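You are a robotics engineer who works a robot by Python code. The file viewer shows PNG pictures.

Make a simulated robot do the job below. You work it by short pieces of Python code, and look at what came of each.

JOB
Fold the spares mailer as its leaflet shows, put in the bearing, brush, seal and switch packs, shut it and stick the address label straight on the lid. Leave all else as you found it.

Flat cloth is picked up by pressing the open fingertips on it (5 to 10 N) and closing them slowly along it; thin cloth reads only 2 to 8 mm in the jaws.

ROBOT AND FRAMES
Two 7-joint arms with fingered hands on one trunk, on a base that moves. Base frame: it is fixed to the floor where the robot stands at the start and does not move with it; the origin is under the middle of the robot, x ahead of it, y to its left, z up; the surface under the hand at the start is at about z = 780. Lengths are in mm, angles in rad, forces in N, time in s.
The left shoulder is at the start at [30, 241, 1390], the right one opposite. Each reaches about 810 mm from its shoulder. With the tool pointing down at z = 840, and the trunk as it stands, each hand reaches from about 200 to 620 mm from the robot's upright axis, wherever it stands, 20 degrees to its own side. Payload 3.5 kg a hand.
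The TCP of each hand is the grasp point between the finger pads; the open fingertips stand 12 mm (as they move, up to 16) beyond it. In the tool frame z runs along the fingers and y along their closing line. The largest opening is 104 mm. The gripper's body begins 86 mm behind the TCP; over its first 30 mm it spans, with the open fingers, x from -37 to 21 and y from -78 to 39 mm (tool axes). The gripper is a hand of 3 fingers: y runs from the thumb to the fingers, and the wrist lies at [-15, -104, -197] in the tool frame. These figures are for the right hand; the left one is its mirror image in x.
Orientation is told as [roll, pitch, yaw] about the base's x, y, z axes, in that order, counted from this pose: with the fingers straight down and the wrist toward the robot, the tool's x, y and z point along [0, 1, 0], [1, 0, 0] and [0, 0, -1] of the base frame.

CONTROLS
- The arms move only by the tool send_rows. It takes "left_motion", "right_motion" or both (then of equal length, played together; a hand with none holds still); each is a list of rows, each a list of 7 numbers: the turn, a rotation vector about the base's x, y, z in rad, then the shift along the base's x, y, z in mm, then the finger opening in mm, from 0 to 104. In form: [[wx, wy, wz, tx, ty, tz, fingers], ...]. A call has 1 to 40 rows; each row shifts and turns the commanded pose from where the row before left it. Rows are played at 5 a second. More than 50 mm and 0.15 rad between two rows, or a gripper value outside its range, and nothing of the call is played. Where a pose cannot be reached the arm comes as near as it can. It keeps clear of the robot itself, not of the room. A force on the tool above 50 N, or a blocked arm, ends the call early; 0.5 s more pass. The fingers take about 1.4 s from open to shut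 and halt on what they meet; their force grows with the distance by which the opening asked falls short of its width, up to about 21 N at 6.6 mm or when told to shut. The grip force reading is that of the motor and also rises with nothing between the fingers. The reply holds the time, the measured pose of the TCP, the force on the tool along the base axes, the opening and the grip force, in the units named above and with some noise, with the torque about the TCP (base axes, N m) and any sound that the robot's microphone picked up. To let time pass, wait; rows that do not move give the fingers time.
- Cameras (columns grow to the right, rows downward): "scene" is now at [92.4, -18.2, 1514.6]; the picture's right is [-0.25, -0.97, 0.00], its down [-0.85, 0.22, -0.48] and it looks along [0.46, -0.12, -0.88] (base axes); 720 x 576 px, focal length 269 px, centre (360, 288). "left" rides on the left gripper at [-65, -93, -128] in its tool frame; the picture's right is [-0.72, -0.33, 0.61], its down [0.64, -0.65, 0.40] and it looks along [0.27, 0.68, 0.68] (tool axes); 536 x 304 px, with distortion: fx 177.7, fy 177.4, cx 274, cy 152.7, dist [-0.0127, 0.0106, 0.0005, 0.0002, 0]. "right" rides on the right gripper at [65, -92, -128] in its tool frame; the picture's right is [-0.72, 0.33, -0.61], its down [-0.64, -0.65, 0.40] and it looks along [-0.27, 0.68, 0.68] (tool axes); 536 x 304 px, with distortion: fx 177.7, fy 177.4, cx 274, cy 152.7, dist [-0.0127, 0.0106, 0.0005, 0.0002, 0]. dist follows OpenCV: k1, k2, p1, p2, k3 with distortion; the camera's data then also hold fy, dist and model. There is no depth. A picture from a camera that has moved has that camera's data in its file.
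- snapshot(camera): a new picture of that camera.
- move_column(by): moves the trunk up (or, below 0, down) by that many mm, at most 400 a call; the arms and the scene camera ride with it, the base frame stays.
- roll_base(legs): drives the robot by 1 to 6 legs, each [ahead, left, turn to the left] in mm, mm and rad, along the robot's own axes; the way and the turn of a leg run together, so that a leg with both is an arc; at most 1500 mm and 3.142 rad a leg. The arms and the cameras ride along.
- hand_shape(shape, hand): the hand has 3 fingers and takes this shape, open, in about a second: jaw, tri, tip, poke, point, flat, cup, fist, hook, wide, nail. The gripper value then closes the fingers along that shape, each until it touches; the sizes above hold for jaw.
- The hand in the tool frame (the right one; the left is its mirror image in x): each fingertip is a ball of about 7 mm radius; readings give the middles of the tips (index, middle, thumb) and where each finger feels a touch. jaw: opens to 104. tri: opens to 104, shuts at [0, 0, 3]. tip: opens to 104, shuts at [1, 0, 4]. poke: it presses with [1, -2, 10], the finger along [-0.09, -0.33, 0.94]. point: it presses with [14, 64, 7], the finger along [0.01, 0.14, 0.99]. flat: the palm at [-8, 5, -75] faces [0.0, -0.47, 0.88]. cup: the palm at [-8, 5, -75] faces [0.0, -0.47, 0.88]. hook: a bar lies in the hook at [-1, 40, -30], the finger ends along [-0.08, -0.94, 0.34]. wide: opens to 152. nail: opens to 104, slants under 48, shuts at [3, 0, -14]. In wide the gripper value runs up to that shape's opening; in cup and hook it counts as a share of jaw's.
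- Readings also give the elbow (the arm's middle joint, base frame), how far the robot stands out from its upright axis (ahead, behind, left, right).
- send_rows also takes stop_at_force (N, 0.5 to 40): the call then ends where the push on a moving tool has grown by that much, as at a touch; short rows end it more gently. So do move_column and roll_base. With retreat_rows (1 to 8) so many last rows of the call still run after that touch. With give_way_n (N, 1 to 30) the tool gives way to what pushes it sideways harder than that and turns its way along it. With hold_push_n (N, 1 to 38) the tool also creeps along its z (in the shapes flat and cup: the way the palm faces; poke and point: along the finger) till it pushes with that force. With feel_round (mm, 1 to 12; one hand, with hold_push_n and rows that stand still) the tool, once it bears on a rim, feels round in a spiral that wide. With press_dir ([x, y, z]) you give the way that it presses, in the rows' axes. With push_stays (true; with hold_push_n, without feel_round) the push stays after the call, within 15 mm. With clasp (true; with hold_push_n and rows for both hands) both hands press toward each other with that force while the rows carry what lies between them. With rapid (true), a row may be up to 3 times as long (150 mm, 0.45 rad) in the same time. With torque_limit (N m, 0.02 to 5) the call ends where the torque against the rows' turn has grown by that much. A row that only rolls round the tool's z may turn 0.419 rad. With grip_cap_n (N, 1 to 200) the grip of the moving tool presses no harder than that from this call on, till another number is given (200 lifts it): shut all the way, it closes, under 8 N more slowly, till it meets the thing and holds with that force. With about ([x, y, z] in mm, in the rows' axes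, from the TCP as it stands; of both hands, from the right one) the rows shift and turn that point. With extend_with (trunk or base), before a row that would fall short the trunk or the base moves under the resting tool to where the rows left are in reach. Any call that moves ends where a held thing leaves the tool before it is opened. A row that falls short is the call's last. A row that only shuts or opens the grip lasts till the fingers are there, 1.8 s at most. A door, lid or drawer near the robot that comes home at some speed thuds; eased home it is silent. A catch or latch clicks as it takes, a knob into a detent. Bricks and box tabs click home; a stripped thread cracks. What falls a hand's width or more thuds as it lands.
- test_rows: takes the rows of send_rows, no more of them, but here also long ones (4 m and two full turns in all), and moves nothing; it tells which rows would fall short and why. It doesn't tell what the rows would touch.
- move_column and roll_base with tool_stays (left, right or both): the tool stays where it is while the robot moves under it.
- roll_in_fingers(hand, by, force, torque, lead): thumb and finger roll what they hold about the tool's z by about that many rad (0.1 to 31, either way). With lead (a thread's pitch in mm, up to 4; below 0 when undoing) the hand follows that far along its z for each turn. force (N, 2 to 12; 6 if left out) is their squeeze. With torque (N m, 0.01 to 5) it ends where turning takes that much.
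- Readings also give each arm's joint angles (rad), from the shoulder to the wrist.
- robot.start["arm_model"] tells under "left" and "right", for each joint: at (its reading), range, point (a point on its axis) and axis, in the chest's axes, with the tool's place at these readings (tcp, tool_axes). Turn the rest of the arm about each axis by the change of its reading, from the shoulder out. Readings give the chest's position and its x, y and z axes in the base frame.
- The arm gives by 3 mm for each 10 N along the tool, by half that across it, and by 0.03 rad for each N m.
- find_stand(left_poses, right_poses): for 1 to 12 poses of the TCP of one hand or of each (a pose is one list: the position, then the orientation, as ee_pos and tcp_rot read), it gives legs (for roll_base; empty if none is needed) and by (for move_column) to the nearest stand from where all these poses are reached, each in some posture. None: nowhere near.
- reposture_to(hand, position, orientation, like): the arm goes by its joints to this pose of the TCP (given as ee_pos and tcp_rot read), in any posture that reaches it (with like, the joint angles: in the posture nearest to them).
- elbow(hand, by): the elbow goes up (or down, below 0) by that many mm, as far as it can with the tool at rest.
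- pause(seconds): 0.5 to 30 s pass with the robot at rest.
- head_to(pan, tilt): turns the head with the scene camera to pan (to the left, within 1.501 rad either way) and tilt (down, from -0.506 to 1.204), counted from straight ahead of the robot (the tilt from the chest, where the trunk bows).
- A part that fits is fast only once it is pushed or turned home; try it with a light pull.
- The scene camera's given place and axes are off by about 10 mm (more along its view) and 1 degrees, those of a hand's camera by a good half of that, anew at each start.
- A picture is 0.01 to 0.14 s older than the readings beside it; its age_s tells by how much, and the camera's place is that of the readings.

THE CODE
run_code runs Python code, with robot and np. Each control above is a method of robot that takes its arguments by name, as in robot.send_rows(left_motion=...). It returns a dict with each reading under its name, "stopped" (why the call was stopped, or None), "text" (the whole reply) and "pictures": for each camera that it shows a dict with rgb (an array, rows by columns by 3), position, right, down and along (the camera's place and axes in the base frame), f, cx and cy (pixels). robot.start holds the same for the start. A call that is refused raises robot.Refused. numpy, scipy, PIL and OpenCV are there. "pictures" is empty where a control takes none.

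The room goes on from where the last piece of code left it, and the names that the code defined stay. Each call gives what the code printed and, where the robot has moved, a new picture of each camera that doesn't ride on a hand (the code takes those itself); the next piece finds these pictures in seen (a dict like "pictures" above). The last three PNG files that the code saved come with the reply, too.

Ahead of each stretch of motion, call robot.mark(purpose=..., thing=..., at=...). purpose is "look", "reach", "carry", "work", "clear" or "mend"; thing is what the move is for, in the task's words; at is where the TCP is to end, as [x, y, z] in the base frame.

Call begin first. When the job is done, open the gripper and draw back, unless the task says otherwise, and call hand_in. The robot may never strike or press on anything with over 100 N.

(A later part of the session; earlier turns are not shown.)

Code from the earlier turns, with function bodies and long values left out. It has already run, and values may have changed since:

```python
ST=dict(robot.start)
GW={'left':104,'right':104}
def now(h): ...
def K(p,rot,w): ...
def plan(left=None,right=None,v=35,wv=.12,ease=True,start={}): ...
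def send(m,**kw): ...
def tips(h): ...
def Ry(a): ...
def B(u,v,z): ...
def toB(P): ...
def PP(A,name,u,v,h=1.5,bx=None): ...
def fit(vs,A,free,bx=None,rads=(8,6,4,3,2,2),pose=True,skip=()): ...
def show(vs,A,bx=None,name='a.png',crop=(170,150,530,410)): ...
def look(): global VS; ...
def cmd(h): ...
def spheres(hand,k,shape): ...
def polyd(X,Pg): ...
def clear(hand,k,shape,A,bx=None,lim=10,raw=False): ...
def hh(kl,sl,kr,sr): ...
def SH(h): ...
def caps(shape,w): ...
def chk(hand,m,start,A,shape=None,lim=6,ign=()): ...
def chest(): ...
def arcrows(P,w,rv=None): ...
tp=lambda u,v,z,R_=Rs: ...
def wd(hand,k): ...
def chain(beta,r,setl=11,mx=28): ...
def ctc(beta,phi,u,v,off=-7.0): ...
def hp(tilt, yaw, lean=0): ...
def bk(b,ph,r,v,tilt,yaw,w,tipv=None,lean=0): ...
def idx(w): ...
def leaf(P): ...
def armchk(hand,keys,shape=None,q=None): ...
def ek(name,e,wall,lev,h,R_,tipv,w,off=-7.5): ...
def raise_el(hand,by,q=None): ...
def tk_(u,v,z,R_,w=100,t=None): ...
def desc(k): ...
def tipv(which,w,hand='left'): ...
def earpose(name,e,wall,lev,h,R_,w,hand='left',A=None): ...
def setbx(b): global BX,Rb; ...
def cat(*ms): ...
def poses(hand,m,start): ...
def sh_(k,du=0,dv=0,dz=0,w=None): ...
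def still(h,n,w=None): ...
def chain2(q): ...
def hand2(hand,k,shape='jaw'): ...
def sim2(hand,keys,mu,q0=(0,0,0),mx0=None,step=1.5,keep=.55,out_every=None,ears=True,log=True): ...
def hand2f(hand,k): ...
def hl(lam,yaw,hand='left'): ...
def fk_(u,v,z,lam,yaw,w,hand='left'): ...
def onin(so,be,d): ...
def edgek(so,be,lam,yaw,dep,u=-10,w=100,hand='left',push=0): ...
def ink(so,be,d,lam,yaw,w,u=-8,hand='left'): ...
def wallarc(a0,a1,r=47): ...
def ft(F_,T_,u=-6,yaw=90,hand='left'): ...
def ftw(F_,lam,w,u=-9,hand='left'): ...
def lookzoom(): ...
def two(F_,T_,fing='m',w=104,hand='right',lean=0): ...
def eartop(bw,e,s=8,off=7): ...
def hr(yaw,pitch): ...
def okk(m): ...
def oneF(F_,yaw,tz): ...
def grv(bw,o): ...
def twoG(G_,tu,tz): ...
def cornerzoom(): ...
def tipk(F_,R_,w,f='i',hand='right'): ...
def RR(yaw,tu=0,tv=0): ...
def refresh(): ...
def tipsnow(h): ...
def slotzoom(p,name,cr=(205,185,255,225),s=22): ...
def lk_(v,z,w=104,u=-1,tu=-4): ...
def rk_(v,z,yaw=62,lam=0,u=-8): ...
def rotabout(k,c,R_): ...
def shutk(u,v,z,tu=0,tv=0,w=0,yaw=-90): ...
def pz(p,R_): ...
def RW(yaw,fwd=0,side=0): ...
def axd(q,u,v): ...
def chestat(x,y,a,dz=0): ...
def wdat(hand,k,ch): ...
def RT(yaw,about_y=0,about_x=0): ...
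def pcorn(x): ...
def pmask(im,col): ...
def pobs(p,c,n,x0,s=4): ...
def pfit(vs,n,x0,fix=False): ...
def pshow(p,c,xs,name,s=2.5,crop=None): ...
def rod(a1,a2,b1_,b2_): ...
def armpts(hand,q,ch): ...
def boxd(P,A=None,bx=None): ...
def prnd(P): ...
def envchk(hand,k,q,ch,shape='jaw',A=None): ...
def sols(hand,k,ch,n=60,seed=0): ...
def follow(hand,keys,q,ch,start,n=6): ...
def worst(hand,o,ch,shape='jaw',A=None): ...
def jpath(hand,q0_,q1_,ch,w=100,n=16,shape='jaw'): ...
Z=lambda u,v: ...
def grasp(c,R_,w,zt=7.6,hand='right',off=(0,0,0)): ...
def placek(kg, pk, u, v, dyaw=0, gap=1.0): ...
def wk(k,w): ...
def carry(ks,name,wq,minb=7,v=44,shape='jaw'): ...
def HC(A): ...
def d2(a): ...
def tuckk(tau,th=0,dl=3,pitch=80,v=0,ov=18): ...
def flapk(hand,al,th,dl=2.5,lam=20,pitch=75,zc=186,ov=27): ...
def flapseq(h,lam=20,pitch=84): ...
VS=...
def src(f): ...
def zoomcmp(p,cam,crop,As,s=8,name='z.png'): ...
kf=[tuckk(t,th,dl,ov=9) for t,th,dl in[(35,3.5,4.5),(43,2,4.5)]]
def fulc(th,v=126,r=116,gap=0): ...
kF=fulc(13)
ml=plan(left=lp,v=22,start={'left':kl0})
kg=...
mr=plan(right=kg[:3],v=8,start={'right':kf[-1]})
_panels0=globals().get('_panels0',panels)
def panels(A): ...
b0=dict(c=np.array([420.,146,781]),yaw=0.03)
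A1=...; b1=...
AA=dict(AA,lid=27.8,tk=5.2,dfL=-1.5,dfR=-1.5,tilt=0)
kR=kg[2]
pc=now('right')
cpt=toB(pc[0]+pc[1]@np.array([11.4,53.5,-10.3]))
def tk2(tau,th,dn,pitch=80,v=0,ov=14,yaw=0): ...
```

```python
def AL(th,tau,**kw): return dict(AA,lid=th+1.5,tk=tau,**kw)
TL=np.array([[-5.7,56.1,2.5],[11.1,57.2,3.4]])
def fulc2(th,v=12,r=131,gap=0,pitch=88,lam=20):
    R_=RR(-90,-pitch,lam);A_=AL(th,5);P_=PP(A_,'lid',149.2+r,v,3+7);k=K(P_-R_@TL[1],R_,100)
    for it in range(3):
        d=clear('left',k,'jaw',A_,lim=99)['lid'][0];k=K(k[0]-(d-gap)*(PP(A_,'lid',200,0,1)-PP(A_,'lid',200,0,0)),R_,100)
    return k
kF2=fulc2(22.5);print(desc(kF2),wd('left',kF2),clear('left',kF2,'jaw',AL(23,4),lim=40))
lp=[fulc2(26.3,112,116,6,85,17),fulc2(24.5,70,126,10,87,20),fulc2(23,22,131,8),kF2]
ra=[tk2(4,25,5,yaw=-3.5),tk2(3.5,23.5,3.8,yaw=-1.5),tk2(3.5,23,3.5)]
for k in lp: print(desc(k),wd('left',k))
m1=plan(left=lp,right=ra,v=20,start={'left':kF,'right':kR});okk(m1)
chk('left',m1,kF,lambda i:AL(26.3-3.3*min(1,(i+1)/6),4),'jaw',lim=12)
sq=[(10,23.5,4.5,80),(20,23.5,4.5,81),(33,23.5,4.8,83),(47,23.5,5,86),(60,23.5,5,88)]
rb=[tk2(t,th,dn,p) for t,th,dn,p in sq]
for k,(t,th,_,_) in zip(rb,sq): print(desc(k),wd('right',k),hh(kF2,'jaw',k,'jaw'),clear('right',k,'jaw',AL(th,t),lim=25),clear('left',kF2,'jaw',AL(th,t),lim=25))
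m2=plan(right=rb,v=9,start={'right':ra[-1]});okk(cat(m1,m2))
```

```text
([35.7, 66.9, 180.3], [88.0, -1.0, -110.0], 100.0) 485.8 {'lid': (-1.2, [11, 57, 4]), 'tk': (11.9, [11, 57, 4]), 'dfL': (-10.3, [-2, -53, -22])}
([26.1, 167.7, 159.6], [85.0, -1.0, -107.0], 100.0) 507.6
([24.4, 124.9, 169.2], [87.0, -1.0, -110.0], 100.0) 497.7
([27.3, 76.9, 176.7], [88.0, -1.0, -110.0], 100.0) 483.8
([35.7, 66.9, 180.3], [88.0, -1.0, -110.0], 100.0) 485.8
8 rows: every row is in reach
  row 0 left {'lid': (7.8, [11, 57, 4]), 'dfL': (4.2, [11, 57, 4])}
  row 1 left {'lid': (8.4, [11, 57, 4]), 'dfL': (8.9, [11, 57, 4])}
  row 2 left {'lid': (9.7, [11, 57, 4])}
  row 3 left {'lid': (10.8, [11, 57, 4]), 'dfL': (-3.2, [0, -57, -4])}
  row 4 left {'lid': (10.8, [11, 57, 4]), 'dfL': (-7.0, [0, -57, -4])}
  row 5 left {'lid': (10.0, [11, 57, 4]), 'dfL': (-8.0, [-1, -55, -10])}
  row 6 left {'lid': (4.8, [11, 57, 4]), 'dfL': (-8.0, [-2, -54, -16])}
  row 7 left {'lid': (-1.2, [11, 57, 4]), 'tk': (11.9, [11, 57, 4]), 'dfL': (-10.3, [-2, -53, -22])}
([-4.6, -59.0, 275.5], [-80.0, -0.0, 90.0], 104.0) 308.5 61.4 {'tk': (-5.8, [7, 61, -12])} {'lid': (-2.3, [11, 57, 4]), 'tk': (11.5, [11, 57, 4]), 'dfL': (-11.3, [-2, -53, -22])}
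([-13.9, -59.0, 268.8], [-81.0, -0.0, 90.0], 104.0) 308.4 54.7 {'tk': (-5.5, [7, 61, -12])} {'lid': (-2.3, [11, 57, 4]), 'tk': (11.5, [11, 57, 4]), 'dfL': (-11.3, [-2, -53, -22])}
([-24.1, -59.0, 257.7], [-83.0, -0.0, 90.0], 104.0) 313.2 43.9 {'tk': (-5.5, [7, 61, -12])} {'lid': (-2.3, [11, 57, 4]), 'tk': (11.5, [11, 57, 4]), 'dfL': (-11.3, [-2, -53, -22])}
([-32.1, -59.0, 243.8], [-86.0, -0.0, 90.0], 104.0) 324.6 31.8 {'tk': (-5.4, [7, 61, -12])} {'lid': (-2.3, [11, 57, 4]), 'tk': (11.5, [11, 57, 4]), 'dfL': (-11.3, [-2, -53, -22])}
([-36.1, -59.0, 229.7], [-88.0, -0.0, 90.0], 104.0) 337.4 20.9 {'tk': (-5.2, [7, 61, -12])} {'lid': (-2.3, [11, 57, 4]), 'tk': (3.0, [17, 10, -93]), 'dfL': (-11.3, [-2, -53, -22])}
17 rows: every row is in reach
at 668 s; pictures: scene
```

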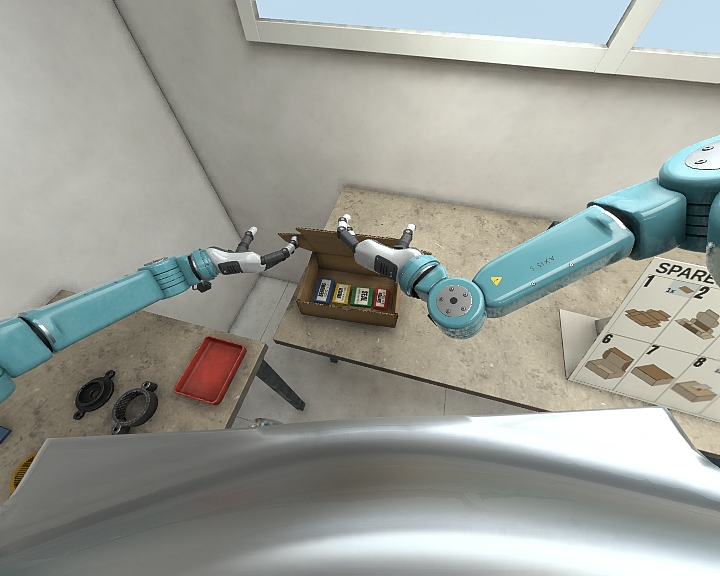

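```python
kF2=fulc2(22.5,4,130,0,91,0);print(desc(kF2),wd('left',kF2),clear('left',kF2,'jaw',AL(23,4),lim=40))
lp=[fulc2(26.3,114,117,7,85,9),fulc2(24.5,78,125,13,88,1),fulc2(23,20,130,10,90.5,0),fulc2(23,5,130,5,91,0),kF2]
for k in lp: print(desc(k),wd('left',k))
m1=plan(left=lp,right=ra,v=20,start={'left':kF,'right':kR});okk(m1)
chk('left',m1,kF,lambda i:AL(26.3-3.3*min(1,(i+1)/6),4),'jaw',lim=12)
for k,(t,th,_,_) in zip(rb,sq): print(desc(k),wd('right',k),hh(kF2,'jaw',k,'jaw'),clear('left',kF2,'jaw',AL(th,t),lim=25))
m2=plan(right=rb,v=9,start={'right':ra[-1]});okk(cat(m1,m2))
o=follow('left',lp,np.array(ST['left_joint angles']),chest(),kF);print(o[-1][1].round(2),envchk('left',o[-1][0],o[-1][1],chest()))
print([j['range'] for j in robot.start['arm_model']['left']['joints']] if 'joints' in robot.start['arm_model']['left'] else robot.start['arm_model']['left'])
```

```text
([16.9, 61.2, 179.9], [91.0, -0.0, -90.0], 100.0) 433.6 {'lid': (-1.2, [11, 57, 4]), 'tk': (12.8, [11, 57, 4]), 'dfL': (4.0, [0, -58, 2])}
([17.3, 171.0, 161.0], [85.0, -1.0, -99.0], 100.0) 478.4
([3.6, 135.3, 168.0], [88.0, -0.0, -91.0], 100.0) 439.5
([6.6, 77.2, 175.5], [90.0, -0.0, -90.0], 100.0) 429.9
([11.3, 62.2, 177.4], [91.0, -0.0, -90.0], 100.0) 431.5
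([16.9, 61.2, 179.9], [91.0, -0.0, -90.0], 100.0) 433.6
9 rows: every row is in reach
  row 0 left {'lid': (8.8, [11, 57, 4]), 'dfL': (4.9, [11, 57, 4])}
  row 1 left {'lid': (10.1, [11, 57, 4]), 'dfL': (10.2, [11, 57, 4])}
  row 6 left {'lid': (10.3, [11, 57, 4])}
  row 7 left {'lid': (5.4, [11, 57, 4]), 'dfL': (10.6, [0, -58, 2])}
  row 8 left {'lid': (-1.2, [11, 57, 4]), 'dfL': (4.0, [0, -58, 2])}
([-4.6, -59.0, 275.5], [-80.0, -0.0, 90.0], 104.0) 308.5 62.3 {'lid': (-2.3, [11, 57, 4]), 'tk': (12.4, [11, 57, 4]), 'dfL': (3.0, [0, -58, 2])}
([-13.9, -59.0, 268.8], [-81.0, -0.0, 90.0], 104.0) 308.4 55.0 {'lid': (-2.3, [11, 57, 4]), 'tk': (12.4, [11, 57, 4]), 'dfL': (3.0, [0, -58, 2])}
([-24.1, -59.0, 257.7], [-83.0, -0.0, 90.0], 104.0) 313.2 43.2 {'lid': (-2.3, [11, 57, 4]), 'tk': (12.4, [11, 57, 4]), 'dfL': (3.0, [0, -58, 2])}
([-32.1, -59.0, 243.8], [-86.0, -0.0, 90.0], 104.0) 324.6 29.6 {'lid': (-2.3, [11, 57, 4]), 'tk': (12.4, [11, 57, 4]), 'dfL': (3.0, [0, -58, 2])}
([-36.1, -59.0, 229.7], [-88.0, -0.0, 90.0], 104.0) 337.4 16.0 {'lid': (-2.3, [11, 57, 4]), 'tk': (12.3, [12, 62, -11]), 'dfL': (3.0, [0, -58, 2])}
18 rows: every row is in reach
[ 0.37  0.57 -0.87  1.66  0.06  0.17 -1.05] {'el': [-2, 441, 1032], 'leaf': 517, 'box': -8, 'prn': 574}
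{'at': [0.15394, -0.05009, -0.86743, 2.01586, -0.42132, -1.68477, 0.73478], 'range': [[-1.15192, 2.96706], [-0.40143, 2.56563], [-2.56563, 2.56563], [0.03491, 2.51327], [-2.86234, 2.86234], [-2.00713, 2.00713], [-3.00197, 3.00197]], 'point': [[20.0, 173.5, 0.0], [20.0, 240.5, 0.0], [33.9, 236.0, -89.3], [84.4, 203.5, -293.7], [141.3, 133.5, -268.8], [237.0, 7.4, -164.9], [271.2, 7.4, -208.0]], 'axis': [[0.0, -1.0, 0.0], [0.9882, 0.0, 0.1534], [-0.1532, 0.05, 0.9869], [-0.7586, -0.6459, -0.085], [-0.5056, 0.666, -0.5484], [-0.5243, -0.742, -0.4178], [-0.6232, 0.0, 0.7821]], 'slides': [False, False, False, False, False, False, False], 'tcp': [346.7, -7.7, -359.3], 'tool_axes': [[0.0, 1.0, 0.0], [0.9996, 0.0, 0.0271], [0.0271, 0.0, -0.9996]]}
at 668 s; pictures: scene
```

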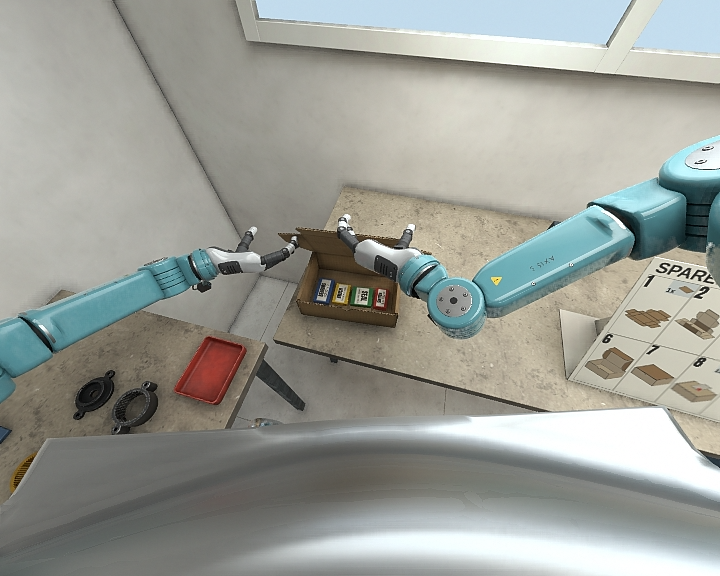

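```python
robot.mark(purpose='reach',thing='mailer lid',at=kF2[0].tolist())
send(m1)
m2=plan(right=rb[:3],v=7,start={'right':ra[-1]})
if ST.get('stopped') is None and okk(m2):
    robot.mark(purpose='work',thing='mailer tuck flap',at=rb[2][0].tolist())
    send(m2)
    look();A1,b1=fit(VS,AL(24,28),['lid','tk','dfL','dfR'],rads=(12,10,8,6,4,3,2,2));show(VS,A1,b1,crop=(220,140,500,350))
```

```text
t 670.5 stopped: None
  left [436.2, 208.0, 961.0] [1.583, 0.002, -1.566] F [-1.1, 0.8, -0.1] T [0.02, -0.03, -0.06] w 93.9 g 0.0
  right [424.6, 90.1, 1062.8] [-1.395, -0.008, 1.582] F [0.5, -0.3, 3.1] T [0.14, 0.0, -0.06] w 103.9 g 0.1
  > left_touch: [-, [14.9, 61.0, 10.9], -]
  > right_touch: [[12.7, 53.3, -7.7], -, -]
  > left joints allow a turn about the tool's z of: [3.665, -2.269]
  > right joints allow a turn about the tool's z of: [2.967, -2.967]
7 rows: every row is in reach
t 673.1 stopped: None
  left [434.5, 207.7, 959.6] [1.59, 0.004, -1.568] F [-2.3, -0.5, -4.2] T [0.19, 0.02, -0.16] w 92.9 g 0.1
  right [397.1, 89.0, 1040.6] [-1.451, -0.009, 1.578] F [1.6, -0.1, 5.0] T [0.28, 0.05, -0.09] w 104.0 g 0.1
  > left_touch: [-, [15.0, 59.7, 11.4], -]
  > right_touch: [[10.6, 57.2, -5.5], -, -]
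  > right joints allow a turn about the tool's z of: [2.793, -2.793]
fit [431.81 146.39 781.  ] 0.0042 {'lid': 32.0, 'tk': 11.8, 'dfL': -4.0, 'dfR': -2.3} [283, 211, 184] 0.71
at 674 s; pictures: scene, left.png, right.png, scene.png
```

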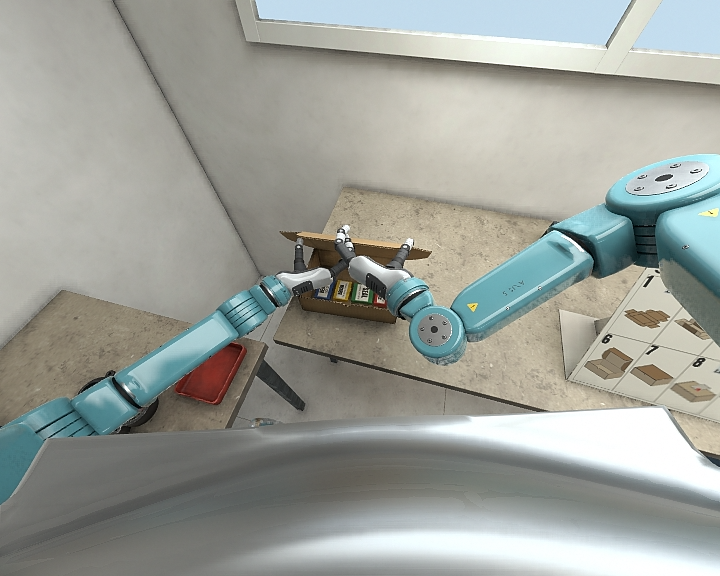

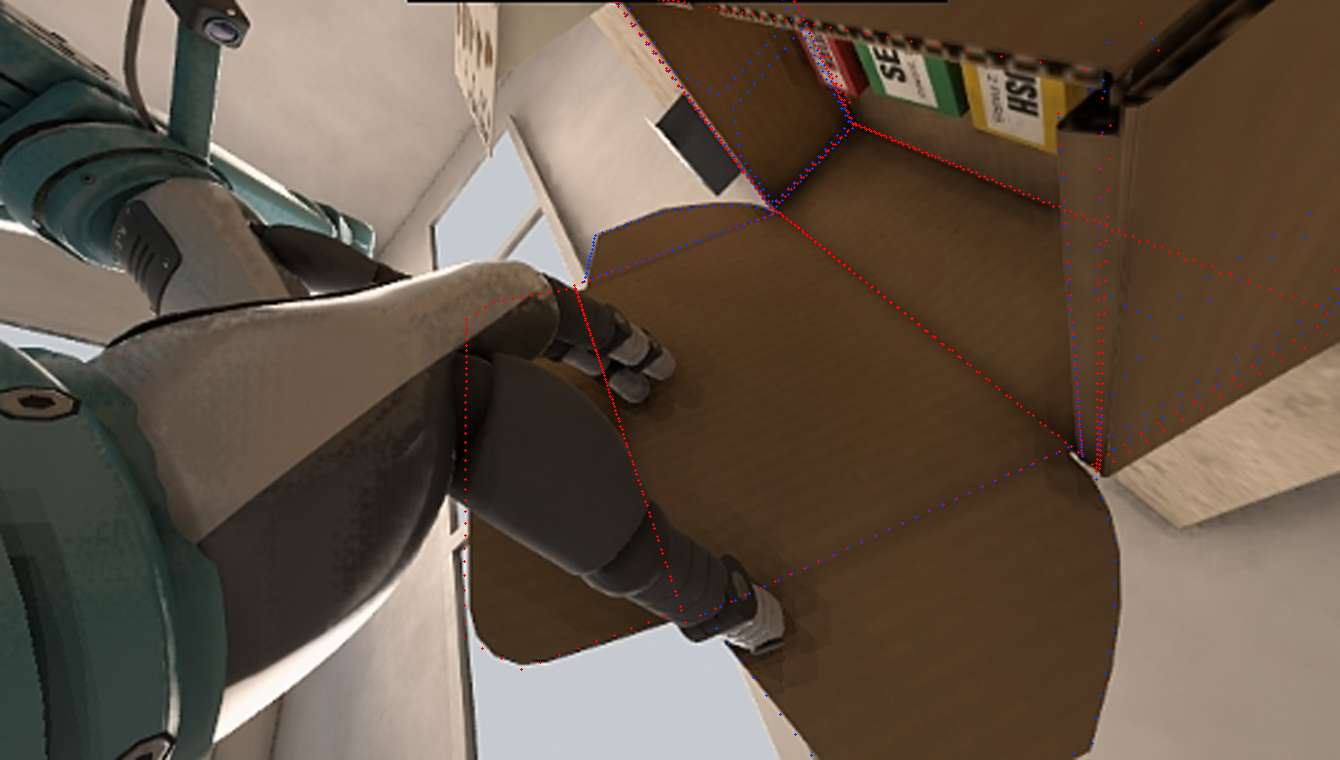

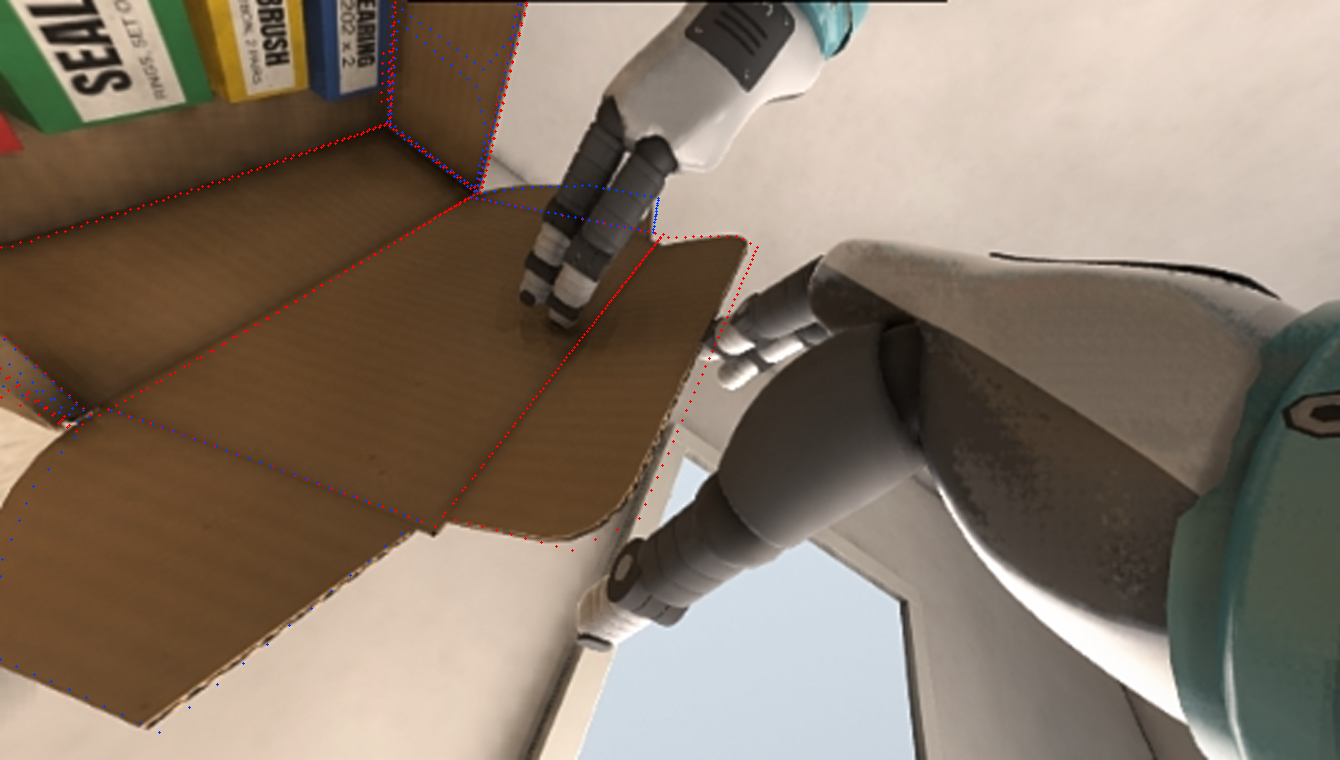

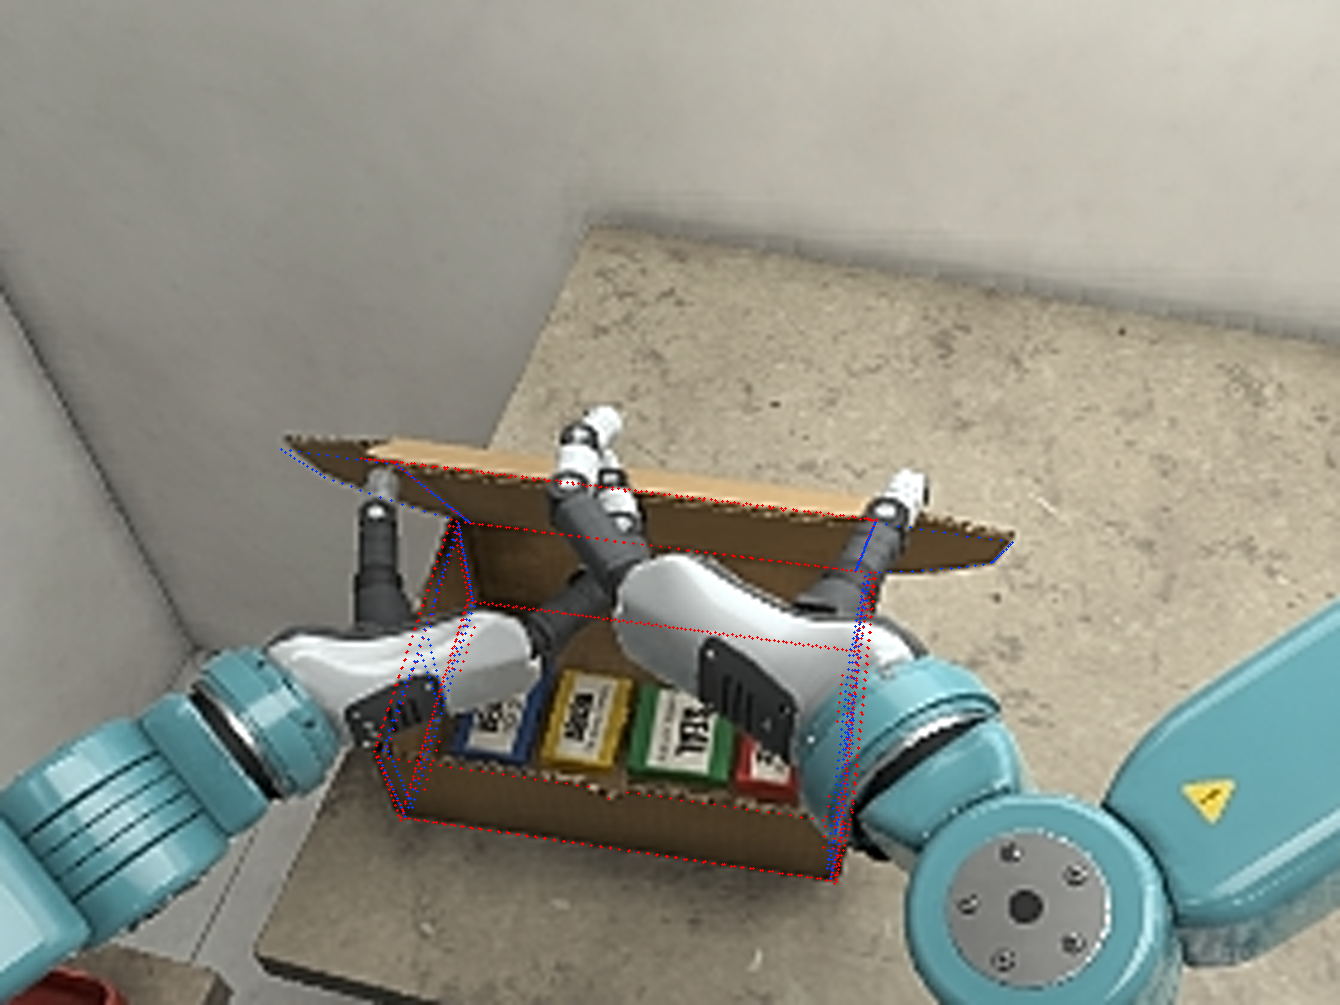

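```python
A1,b1=fit(VS,dict(A1,tk=17,dfL=-9),['lid','tk','dfL','dfR'],bx=b1)
setbx(b1);AA=dict(A1,dfL=-1.5,dfR=-1.5)
kR=rb[2];print('right cmd',desc(kR),'meas',desc(now('right')),desc(cmd('right')))
pc=now('right');cpt=toB(pc[0]+pc[1]@np.array([10.6,57.2,-5.5]));C_=HC(AA)+149.8*d2(90+AA['lid']-1.5);e_=cpt[[0,2]]-C_
print('contact',cpt.round(1),'C',C_.round(1),'dist',np.linalg.norm(e_).round(1),'dir',np.degrees(np.arctan2(-e_[0],e_[1])).round(1))
print('cmd tip',toB(kR[0]+kR[1]@tipv('i',104,'right')).round(1))
for t in(12,15,18): k=tk2(t,30.5,5,83,ov=9);print(t,toB(k[0]+k[1]@tipv('i',104,'right')).round(1))
for t in(30,40,45,50,55): k=tk2(t,30.5,5,86,ov=9);print(t,hh(kF2,'jaw',k,'jaw'),clear('left',kF2,'jaw',AL(30.5,t),lim=25),clear('right',k,'jaw',AL(30.5,t),lim=25))
```

```text
fit [431.84 146.4  781.  ] 0.0042 {'lid': 32.0, 'tk': 11.9, 'dfL': -4.0, 'dfR': -2.2} [285, 211, 185] 0.71
right cmd ([-35.5, -58.3, 257.7], [-83.0, -0.0, 90.0], 104.0) meas ([-35.0, -57.2, 259.6], [-83.0, -1.0, 90.0], 104.0) ([-35.4, -56.8, 258.3], [-83.0, -1.0, 90.0], 104.0)
contact [-41.9   0.  250.2] C [  2.3 203.5] dist 64.3 dir 43.4
cmd tip [-33.    0.7 251.3]
12 [-32.    0.  255.4]
15 [-34.5  -0.  253.1]
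18 [-36.9  -0.  250.6]
30 32.4 {'lid': (-8.2, [11, 57, 4]), 'tk': (3.6, [12, 60, -3]), 'dfL': (-1.4, [0, -58, 2])} {'tk': (-4.0, [6, 60, -4])}
40 22.6 {'lid': (-8.2, [11, 57, 4]), 'tk': (3.6, [12, 60, -3]), 'dfL': (-1.4, [0, -58, 2])} {'tk': (-3.9, [6, 60, -4])}
45 17.7 {'lid': (-8.2, [11, 57, 4]), 'tk': (3.6, [12, 60, -3]), 'dfL': (-1.4, [0, -58, 2])} {'tk': (-4.0, [6, 60, -4])}
50 12.6 {'lid': (-8.2, [11, 57, 4]), 'tk': (3.6, [12, 60, -3]), 'dfL': (-1.4, [0, -58, 2])} {'tk': (-4.0, [6, 60, -4])}
55 7.5 {'lid': (-8.2, [11, 57, 4]), 'tk': (1.9, [15, 32, -80]), 'dfL': (-1.4, [0, -58, 2])} {'tk': (-4.1, [6, 60, -4])}
at 674 s; pictures: scene
```

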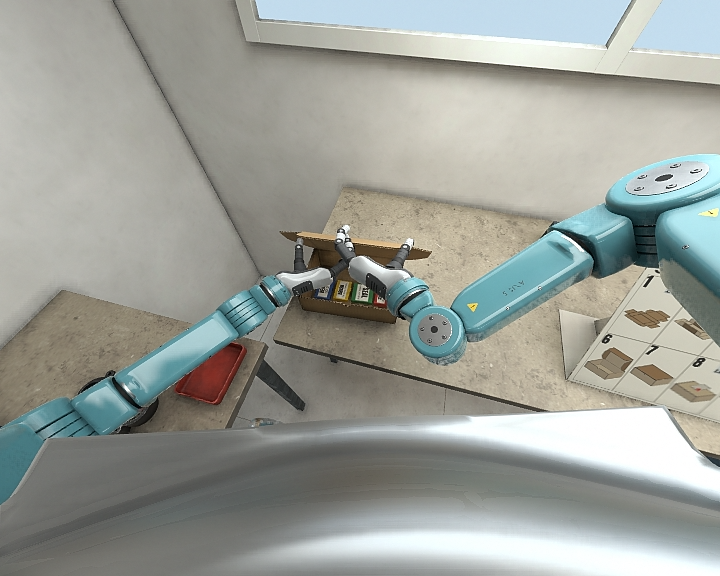

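```python
rc=[tk2(t,30.5,dn,p,ov=9.5) for t,dn,p in[(24,7,84),(36,6.5,85.5),(50,6,87)]]
m=plan(right=rc,v=8,start={'right':kR})
if okk(m):
    robot.mark(purpose='work',thing='mailer tuck flap',at=rc[-1][0].tolist())
    send(m)
    look();A1,b1=fit(VS,AL(31,48),['lid','tk','dfL','dfR'],rads=(12,10,8,6,4,3,2,2));show(VS,A1,b1,crop=(220,140,500,350))
```

```text
7 rows: every row is in reach
t 675.8 stopped: None
  left [435.5, 207.1, 959.3] [1.591, 0.005, -1.569] F [-2.7, -0.7, -3.8] T [0.16, -0.02, -0.19] w 93.8 g 0.0
  right [376.4, 87.1, 1005.7] [-1.521, -0.012, 1.569] F [0.9, -0.3, 3.3] T [0.24, -0.03, -0.08] w 104.0 g 0.1
  > left_touch: [-, [15.4, 59.0, 10.6], -]
  > right_touch: [[10.7, 59.0, 0.0], -, -]
  > right joints allow a turn about the tool's z of: [2.443, -2.618]
fit [433.96 147.47 781.  ] -0.0003 {'lid': 28.2, 'tk': 59.3, 'dfL': -0.1, 'dfR': 0.9} [270, 240, 187] 0.62
at 678 s; pictures: scene, left.png, right.png, scene.png
```

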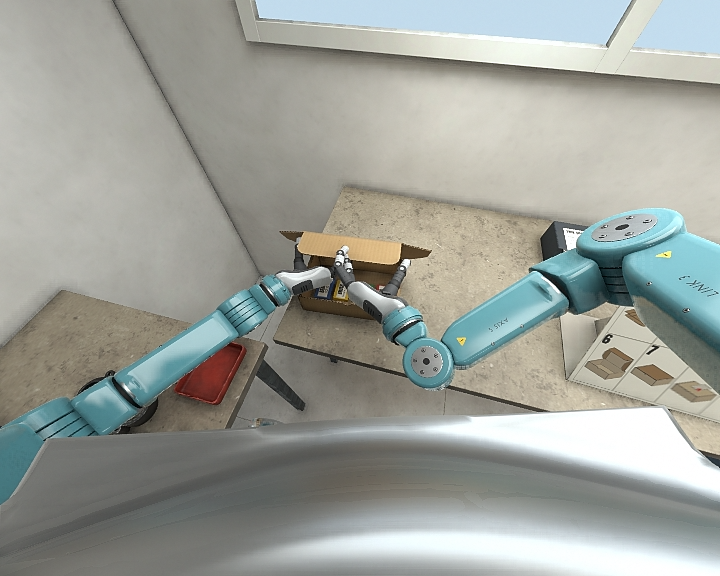

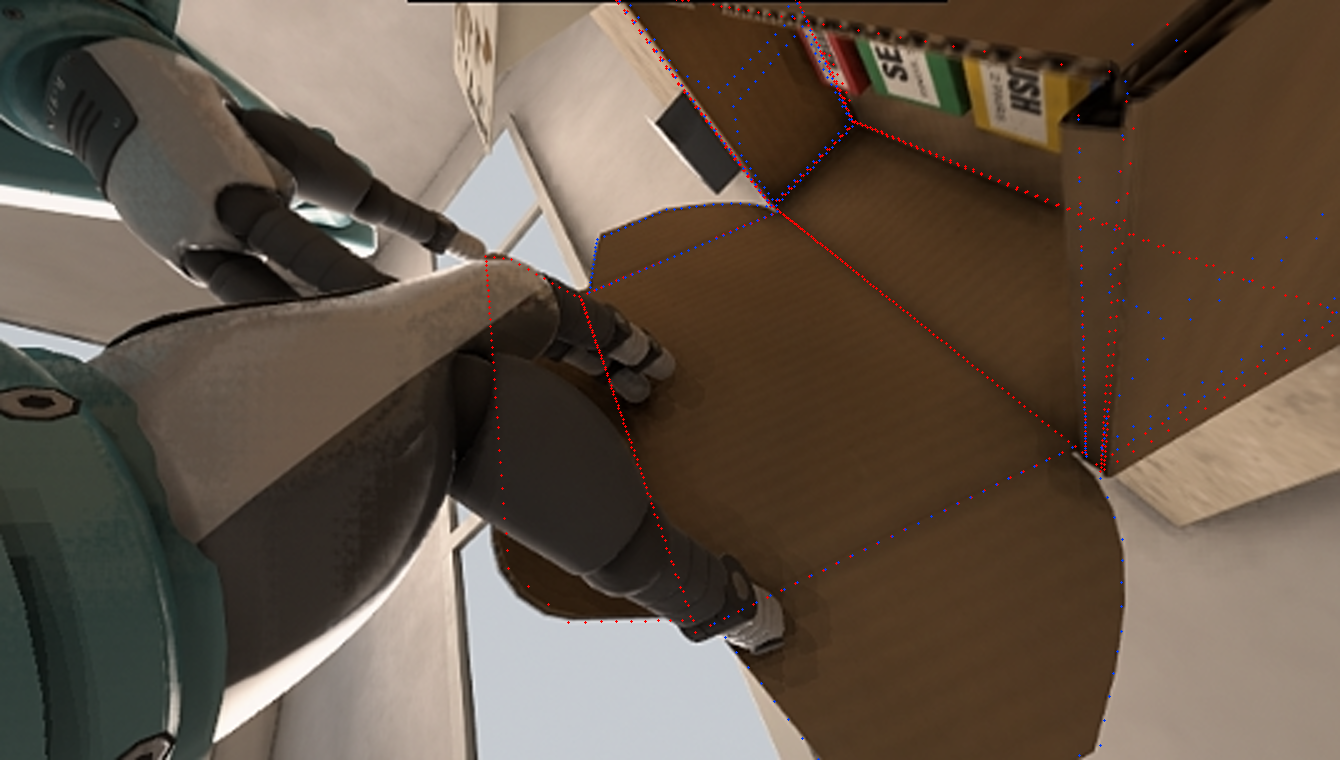

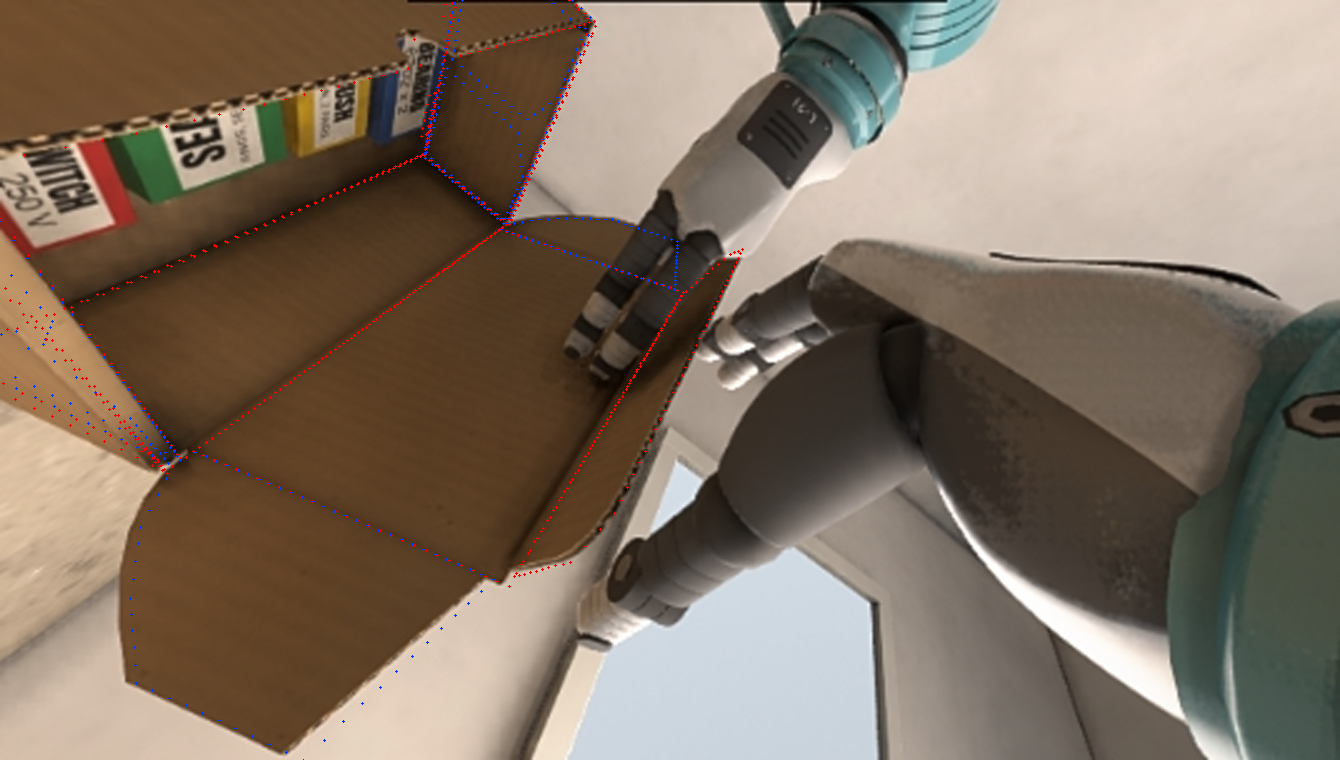

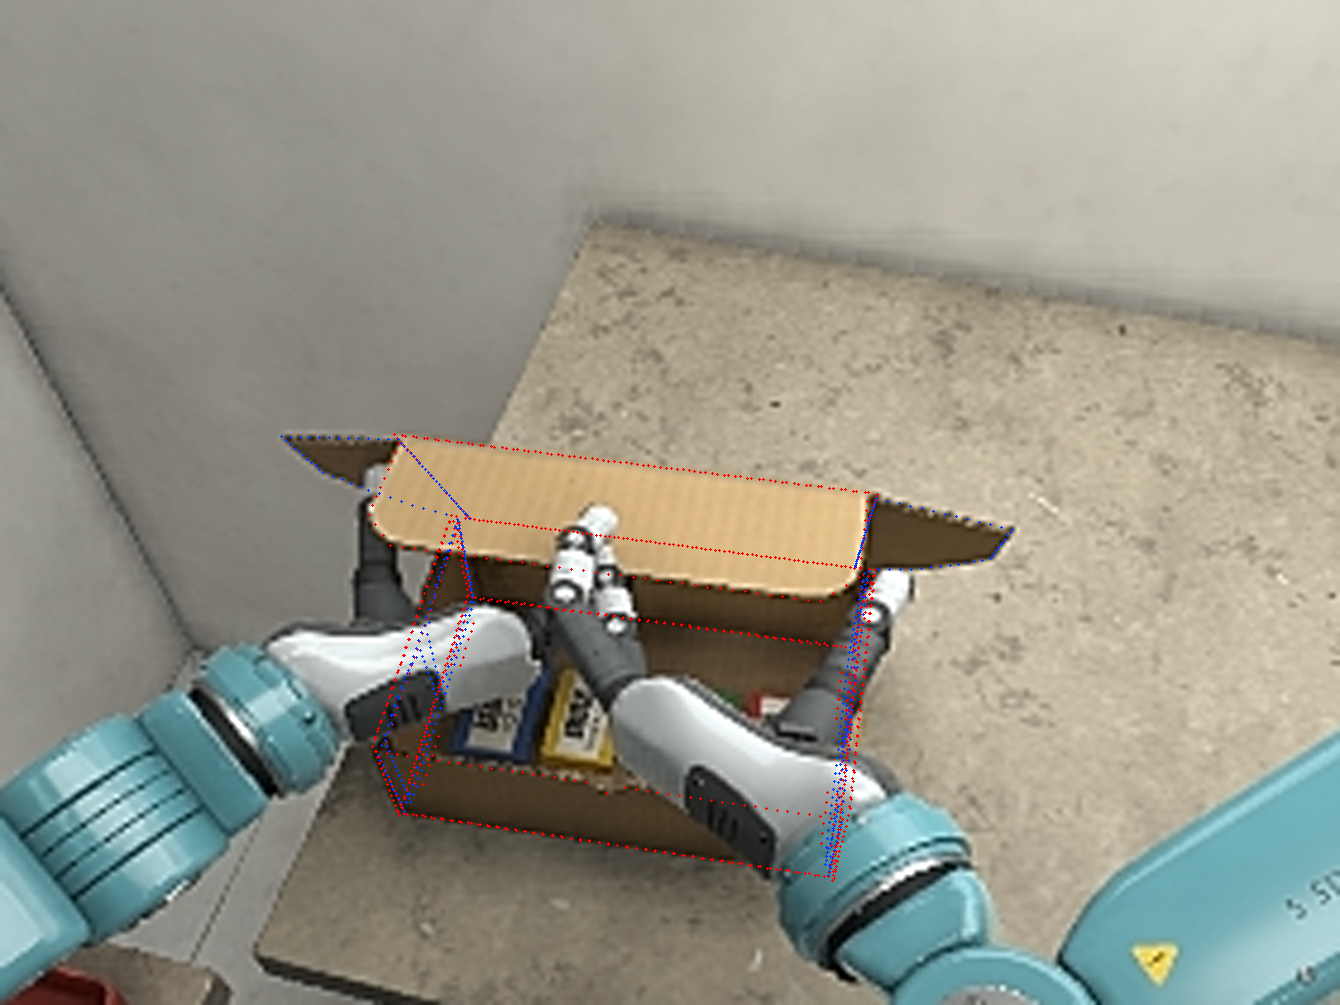

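```python
setbx(b1);AA=dict(A1,dfL=-1.5,dfR=-1.5)
kR=rc[-1];print('right cmd',desc(kR),'meas',desc(now('right')),'tip',toB(kR[0]+kR[1]@tipv('i',104,'right')).round(1))
for t,th in((55,29),(59,27)): k=tk2(t,th,5,87,ov=4);print(toB(k[0]+k[1]@tipv('i',104,'right')).round(1))
sq=[(48,23,4.5,87,6),(39,17,3,87,9),(31,12.5,1,87,12),(27,11,-3,87,16)]
rr_=[tk2(t,th,dn,p,ov=ov) for t,th,dn,p,ov in sq]
def wallhold(dn,v=24,ov=17,pitch=72,lam=2):
    R_=RR(-90,-pitch,lam);E=toB(PP(AA,'fw',-149.7,v,1.5))[[0,2]];F=E+ov*d2(pitch-90)+8.4*d2(pitch);k=K(B(F[0],v,F[1])-R_@TL[0],R_,100)
    for it in range(3):
        d=clear('left',k,'jaw',AL(12,30),lim=99)['fw'][0];k=sh_(k,0,0,-d)
    return sh_(k,0,0,-dn)
kH=wallhold(5.5);print(desc(kF2),desc(kH),wd('left',kH),clear('left',kH,'jaw',AL(12,30),lim=40))
lp=[K(B(-12,64,172),RR(-90,-89,0),100),K(B(-42,72,150),RR(-90,-82,1),100),sh_(kH,3,0,28),kH]
m1=plan(left=lp,right=rr_,v=17,start={'left':kF2,'right':kR});okk(m1)
n=len(m1['left_motion']);pl_,pr_=poses('left',m1,kF2),poses('right',m1,kR)
print([hh(a,'jaw',b,'jaw') for a,b in zip(pl_,pr_)])
chk('left',m1,kF2,lambda i:AL(29-18*(i+1)/n,57-30*(i+1)/n),'jaw',lim=10)
o=follow('left',lp,np.array(ST['left_joint angles']),chest(),kF2);print(o[-1][1].round(2),envchk('left',o[-1][0],o[-1][1],chest()))
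Pa,ra_,P=armpts('left',o[-1][1],chest());print('arm low',(Pa[:,2]-ra_).min().round(),Pa[(Pa[:,2]-ra_).argmin()].round())
S_,rs,_=spheres('left',kH,'jaw');print('hand low',(S_[:,2]-rs).min().round(),S_[(S_[:,2]-rs).argmin()].round())
sq2=[(33,11,4,87,16),(45,11,7,87,16),(60,11,7,88,16),(76,11,6,88,16),(92,11,6,88,16),(108,11,6,87,17),(125,11,6,86,18)]
rd=[tk2(t,th,dn,p,ov=ov) for t,th,dn,p,ov in sq2]
for k,s in zip(rd,sq2): print(desc(k),wd('right',k),hh(kH,'jaw',k,'jaw'),clear('right',k,'jaw',AL(s[1],s[0]),lim=25),clear('left',kH,'jaw',AL(s[1],s[0]),lim=25))
okk(cat(m1,plan(right=rd,v=12,start={'right':rr_[-1]})))
```

```text
right cmd ([-58.1, -60.3, 223.9], [-87.0, 0.0, 90.0], 104.0) meas ([-57.5, -60.4, 224.7], [-87.0, -1.0, 90.0], 104.0) tip [-55.2  -1.3 217.7]
[-55.7  -0.  217. ]
[-51.4   0.  217.1]
([2.8, 61.0, 179.9], [91.0, -0.0, -90.0], 100.0) ([-60.4, 80.2, 79.3], [72.0, -1.0, -92.0], 100.0) 434.8 {'fw': (-5.0, [-7, 59, -18]), 'feL': (8.0, [-3, -50, -28]), 'soL': (4.1, [-2, -53, -22]), 'spL': (5.2, [-2, -53, -22]), 'siL': (10.4, [-2, -53, -22]), 'table': (36.1, [-71, -110, -141])}
9 rows: every row is in reach
[18.7, 34.2, 49.7, 69.3, 91.1, 112.5, 134.8, 159.4, 169.5]
  row 7 left {'fw': (1.1, [-7, 59, -12]), 'soL': (8.3, [-2, -53, -22]), 'spL': (9.2, [-2, -53, -22])}
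  row 8 left {'fw': (-5.0, [-7, 59, -18]), 'feL': (8.0, [-3, -50, -28]), 'soL': (4.1, [-2, -53, -22]), 'spL': (5.2, [-2, -53, -22])}
[ 0.38  0.73 -1.07  1.66  0.15  0.13 -0.88] {'el': [-19, 476, 1053], 'leaf': 533, 'box': -5, 'prn': 605}
arm low 893.0 [194. 339. 935.]
hand low 817.0 [221. 343. 835.]
([17.9, -59.0, 279.7], [-87.0, -0.0, 90.0], 104.0) 338.0 157.5 {'tk': (-4.6, [7, 61, -12])} {'fw': (-5.0, [-7, 59, -18]), 'feL': (8.0, [-3, -50, -28]), 'soL': (4.1, [-2, -53, -22]), 'spL': (5.2, [-2, -53, -22]), 'siL': (10.4, [-2, -53, -22])}
([8.6, -59.0, 266.3], [-87.0, -0.0, 90.0], 104.0) 340.1 143.1 {'tk': (-6.9, [7, 61, -12])} {'fw': (-5.0, [-7, 59, -18]), 'feL': (8.0, [-3, -50, -28]), 'soL': (4.1, [-2, -53, -22]), 'spL': (5.2, [-2, -53, -22]), 'siL': (10.4, [-2, -53, -22])}
([0.5, -59.0, 251.3], [-88.0, -0.0, 90.0], 104.0) 346.7 126.5 {'tk': (-7.0, [7, 61, -12])} {'fw': (-5.0, [-7, 59, -18]), 'feL': (8.0, [-3, -50, -28]), 'soL': (4.1, [-2, -53, -22]), 'spL': (5.2, [-2, -53, -22]), 'siL': (10.4, [-2, -53, -22])}
([-3.4, -59.0, 234.3], [-88.0, -0.0, 90.0], 104.0) 355.8 110.1 {'tk': (-6.1, [7, 61, -12])} {'fw': (-5.0, [-7, 59, -18]), 'feL': (8.0, [-3, -50, -28]), 'soL': (4.1, [-2, -53, -22]), 'spL': (5.2, [-2, -53, -22]), 'siL': (10.4, [-2, -53, -22])}
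([-3.1, -59.0, 219.2], [-88.0, -0.0, 90.0], 104.0) 366.5 96.3 {'tk': (-5.4, [6, 59, 3])} {'fw': (-5.0, [-7, 59, -18]), 'feL': (8.0, [-3, -50, -28]), 'soL': (4.1, [-2, -53, -22]), 'spL': (5.2, [-2, -53, -22]), 'siL': (10.4, [-2, -53, -22])}
([2.1, -59.0, 206.5], [-87.0, -0.0, 90.0], 104.0) 376.0 86.9 {'tk': (-5.2, [6, 59, 3])} {'fw': (-5.0, [-7, 59, -18]), 'feL': (8.0, [-3, -50, -28]), 'soL': (4.1, [-2, -53, -22]), 'spL': (5.2, [-2, -53, -22]), 'siL': (10.4, [-2, -53, -22])}
([11.1, -59.0, 195.2], [-86.0, -0.0, 90.0], 104.0) 386.6 80.5 {'tk': (-5.1, [6, 59, 3])} {'fw': (-5.0, [-7, 59, -18]), 'feL': (8.0, [-3, -50, -28]), 'soL': (4.1, [-2, -53, -22]), 'spL': (5.2, [-2, -53, -22]), 'siL': (10.4, [-2, -53, -22])}
20 rows: every row is in reach
at 678 s; pictures: scene
```

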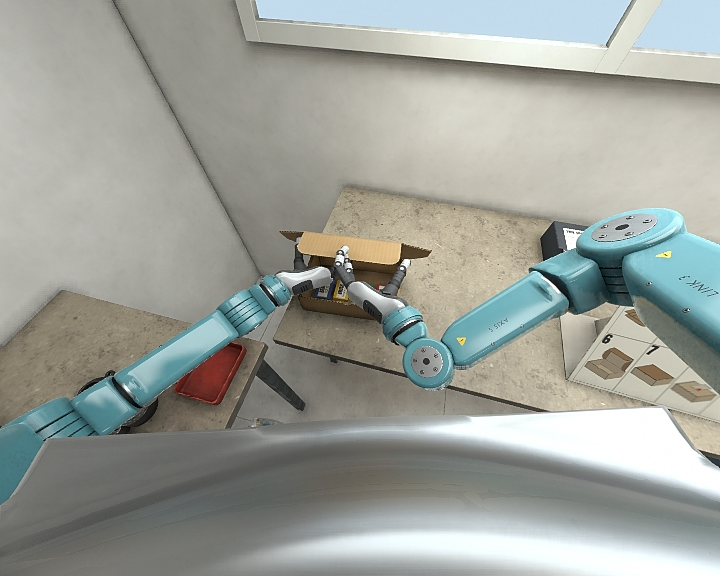

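```python
kH=wallhold(5.5,28,16,67,2);print(desc(kH),clear('left',kH,'jaw',AL(12,30),lim=60))
lp=[K(B(-12,64,172),RR(-90,-88,0),100),K(B(-42,75,150),RR(-90,-79,1),100),sh_(kH,2,0,26),kH]
m1=plan(left=lp,right=rr_,v=15,start={'left':kF2,'right':kR})
n=len(m1['left_motion']);chk('left',m1,kF2,lambda i:AL(29-18*(i+1)/n,57-30*(i+1)/n),'jaw',lim=8)
if okk(m1):
    robot.mark(purpose='reach',thing='mailer front wall',at=kH[0].tolist())
    send(m1)
    look();A1,b1=fit(VS,AL(12,27),['lid','tk','dfL','dfR'],rads=(14,12,10,8,6,4,3,2,2));show(VS,A1,b1,crop=(220,140,500,350))
```

```text
([-60.7, 84.2, 78.2], [67.0, -1.0, -92.0], 100.0) {'fw': (-4.1, [-7, 59, -18]), 'feL': (11.6, [-3, -50, -28]), 'beL': (59.6, [0, -58, 2]), 'soL': (7.9, [-2, -53, -22]), 'spL': (8.7, [-2, -53, -22]), 'siL': (14.2, [-2, -53, -22]), 'table': (48.4, [-71, -110, -141])}
  row 8 left {'fw': (0.5, [-7, 59, -12])}
  row 9 left {'fw': (-4.1, [-7, 59, -18]), 'soL': (7.9, [-2, -53, -22])}
10 rows: every row is in reach
t 680.6 stopped: None
  left [373.2, 229.3, 860.0] [1.175, -0.02, -1.609] F [-0.4, -0.2, 2.8] T [-0.18, 0.02, 0.02] w 93.8 g 0.0
  right [459.1, 89.3, 1072.1] [-1.517, -0.003, 1.571] F [-0.2, -0.2, 0.2] T [-0.01, 0.01, 0.0] w 103.9 g 0.0
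  > left_touch: [[-12.2, 52.8, -9.8], -, -]
  > left joints allow a turn about the tool's z of: [3.84, -2.443]
  > right joints allow a turn about the tool's z of: [3.142, -2.967]
fit [433.88 147.97 781.  ] -0.0013 {'lid': 13.7, 'tk': 25.2, 'dfL': -1.2, 'dfR': 8.2} [251, 110, 313] 0.78
at 683 s; pictures: scene, left.png, right.png, scene.png
```

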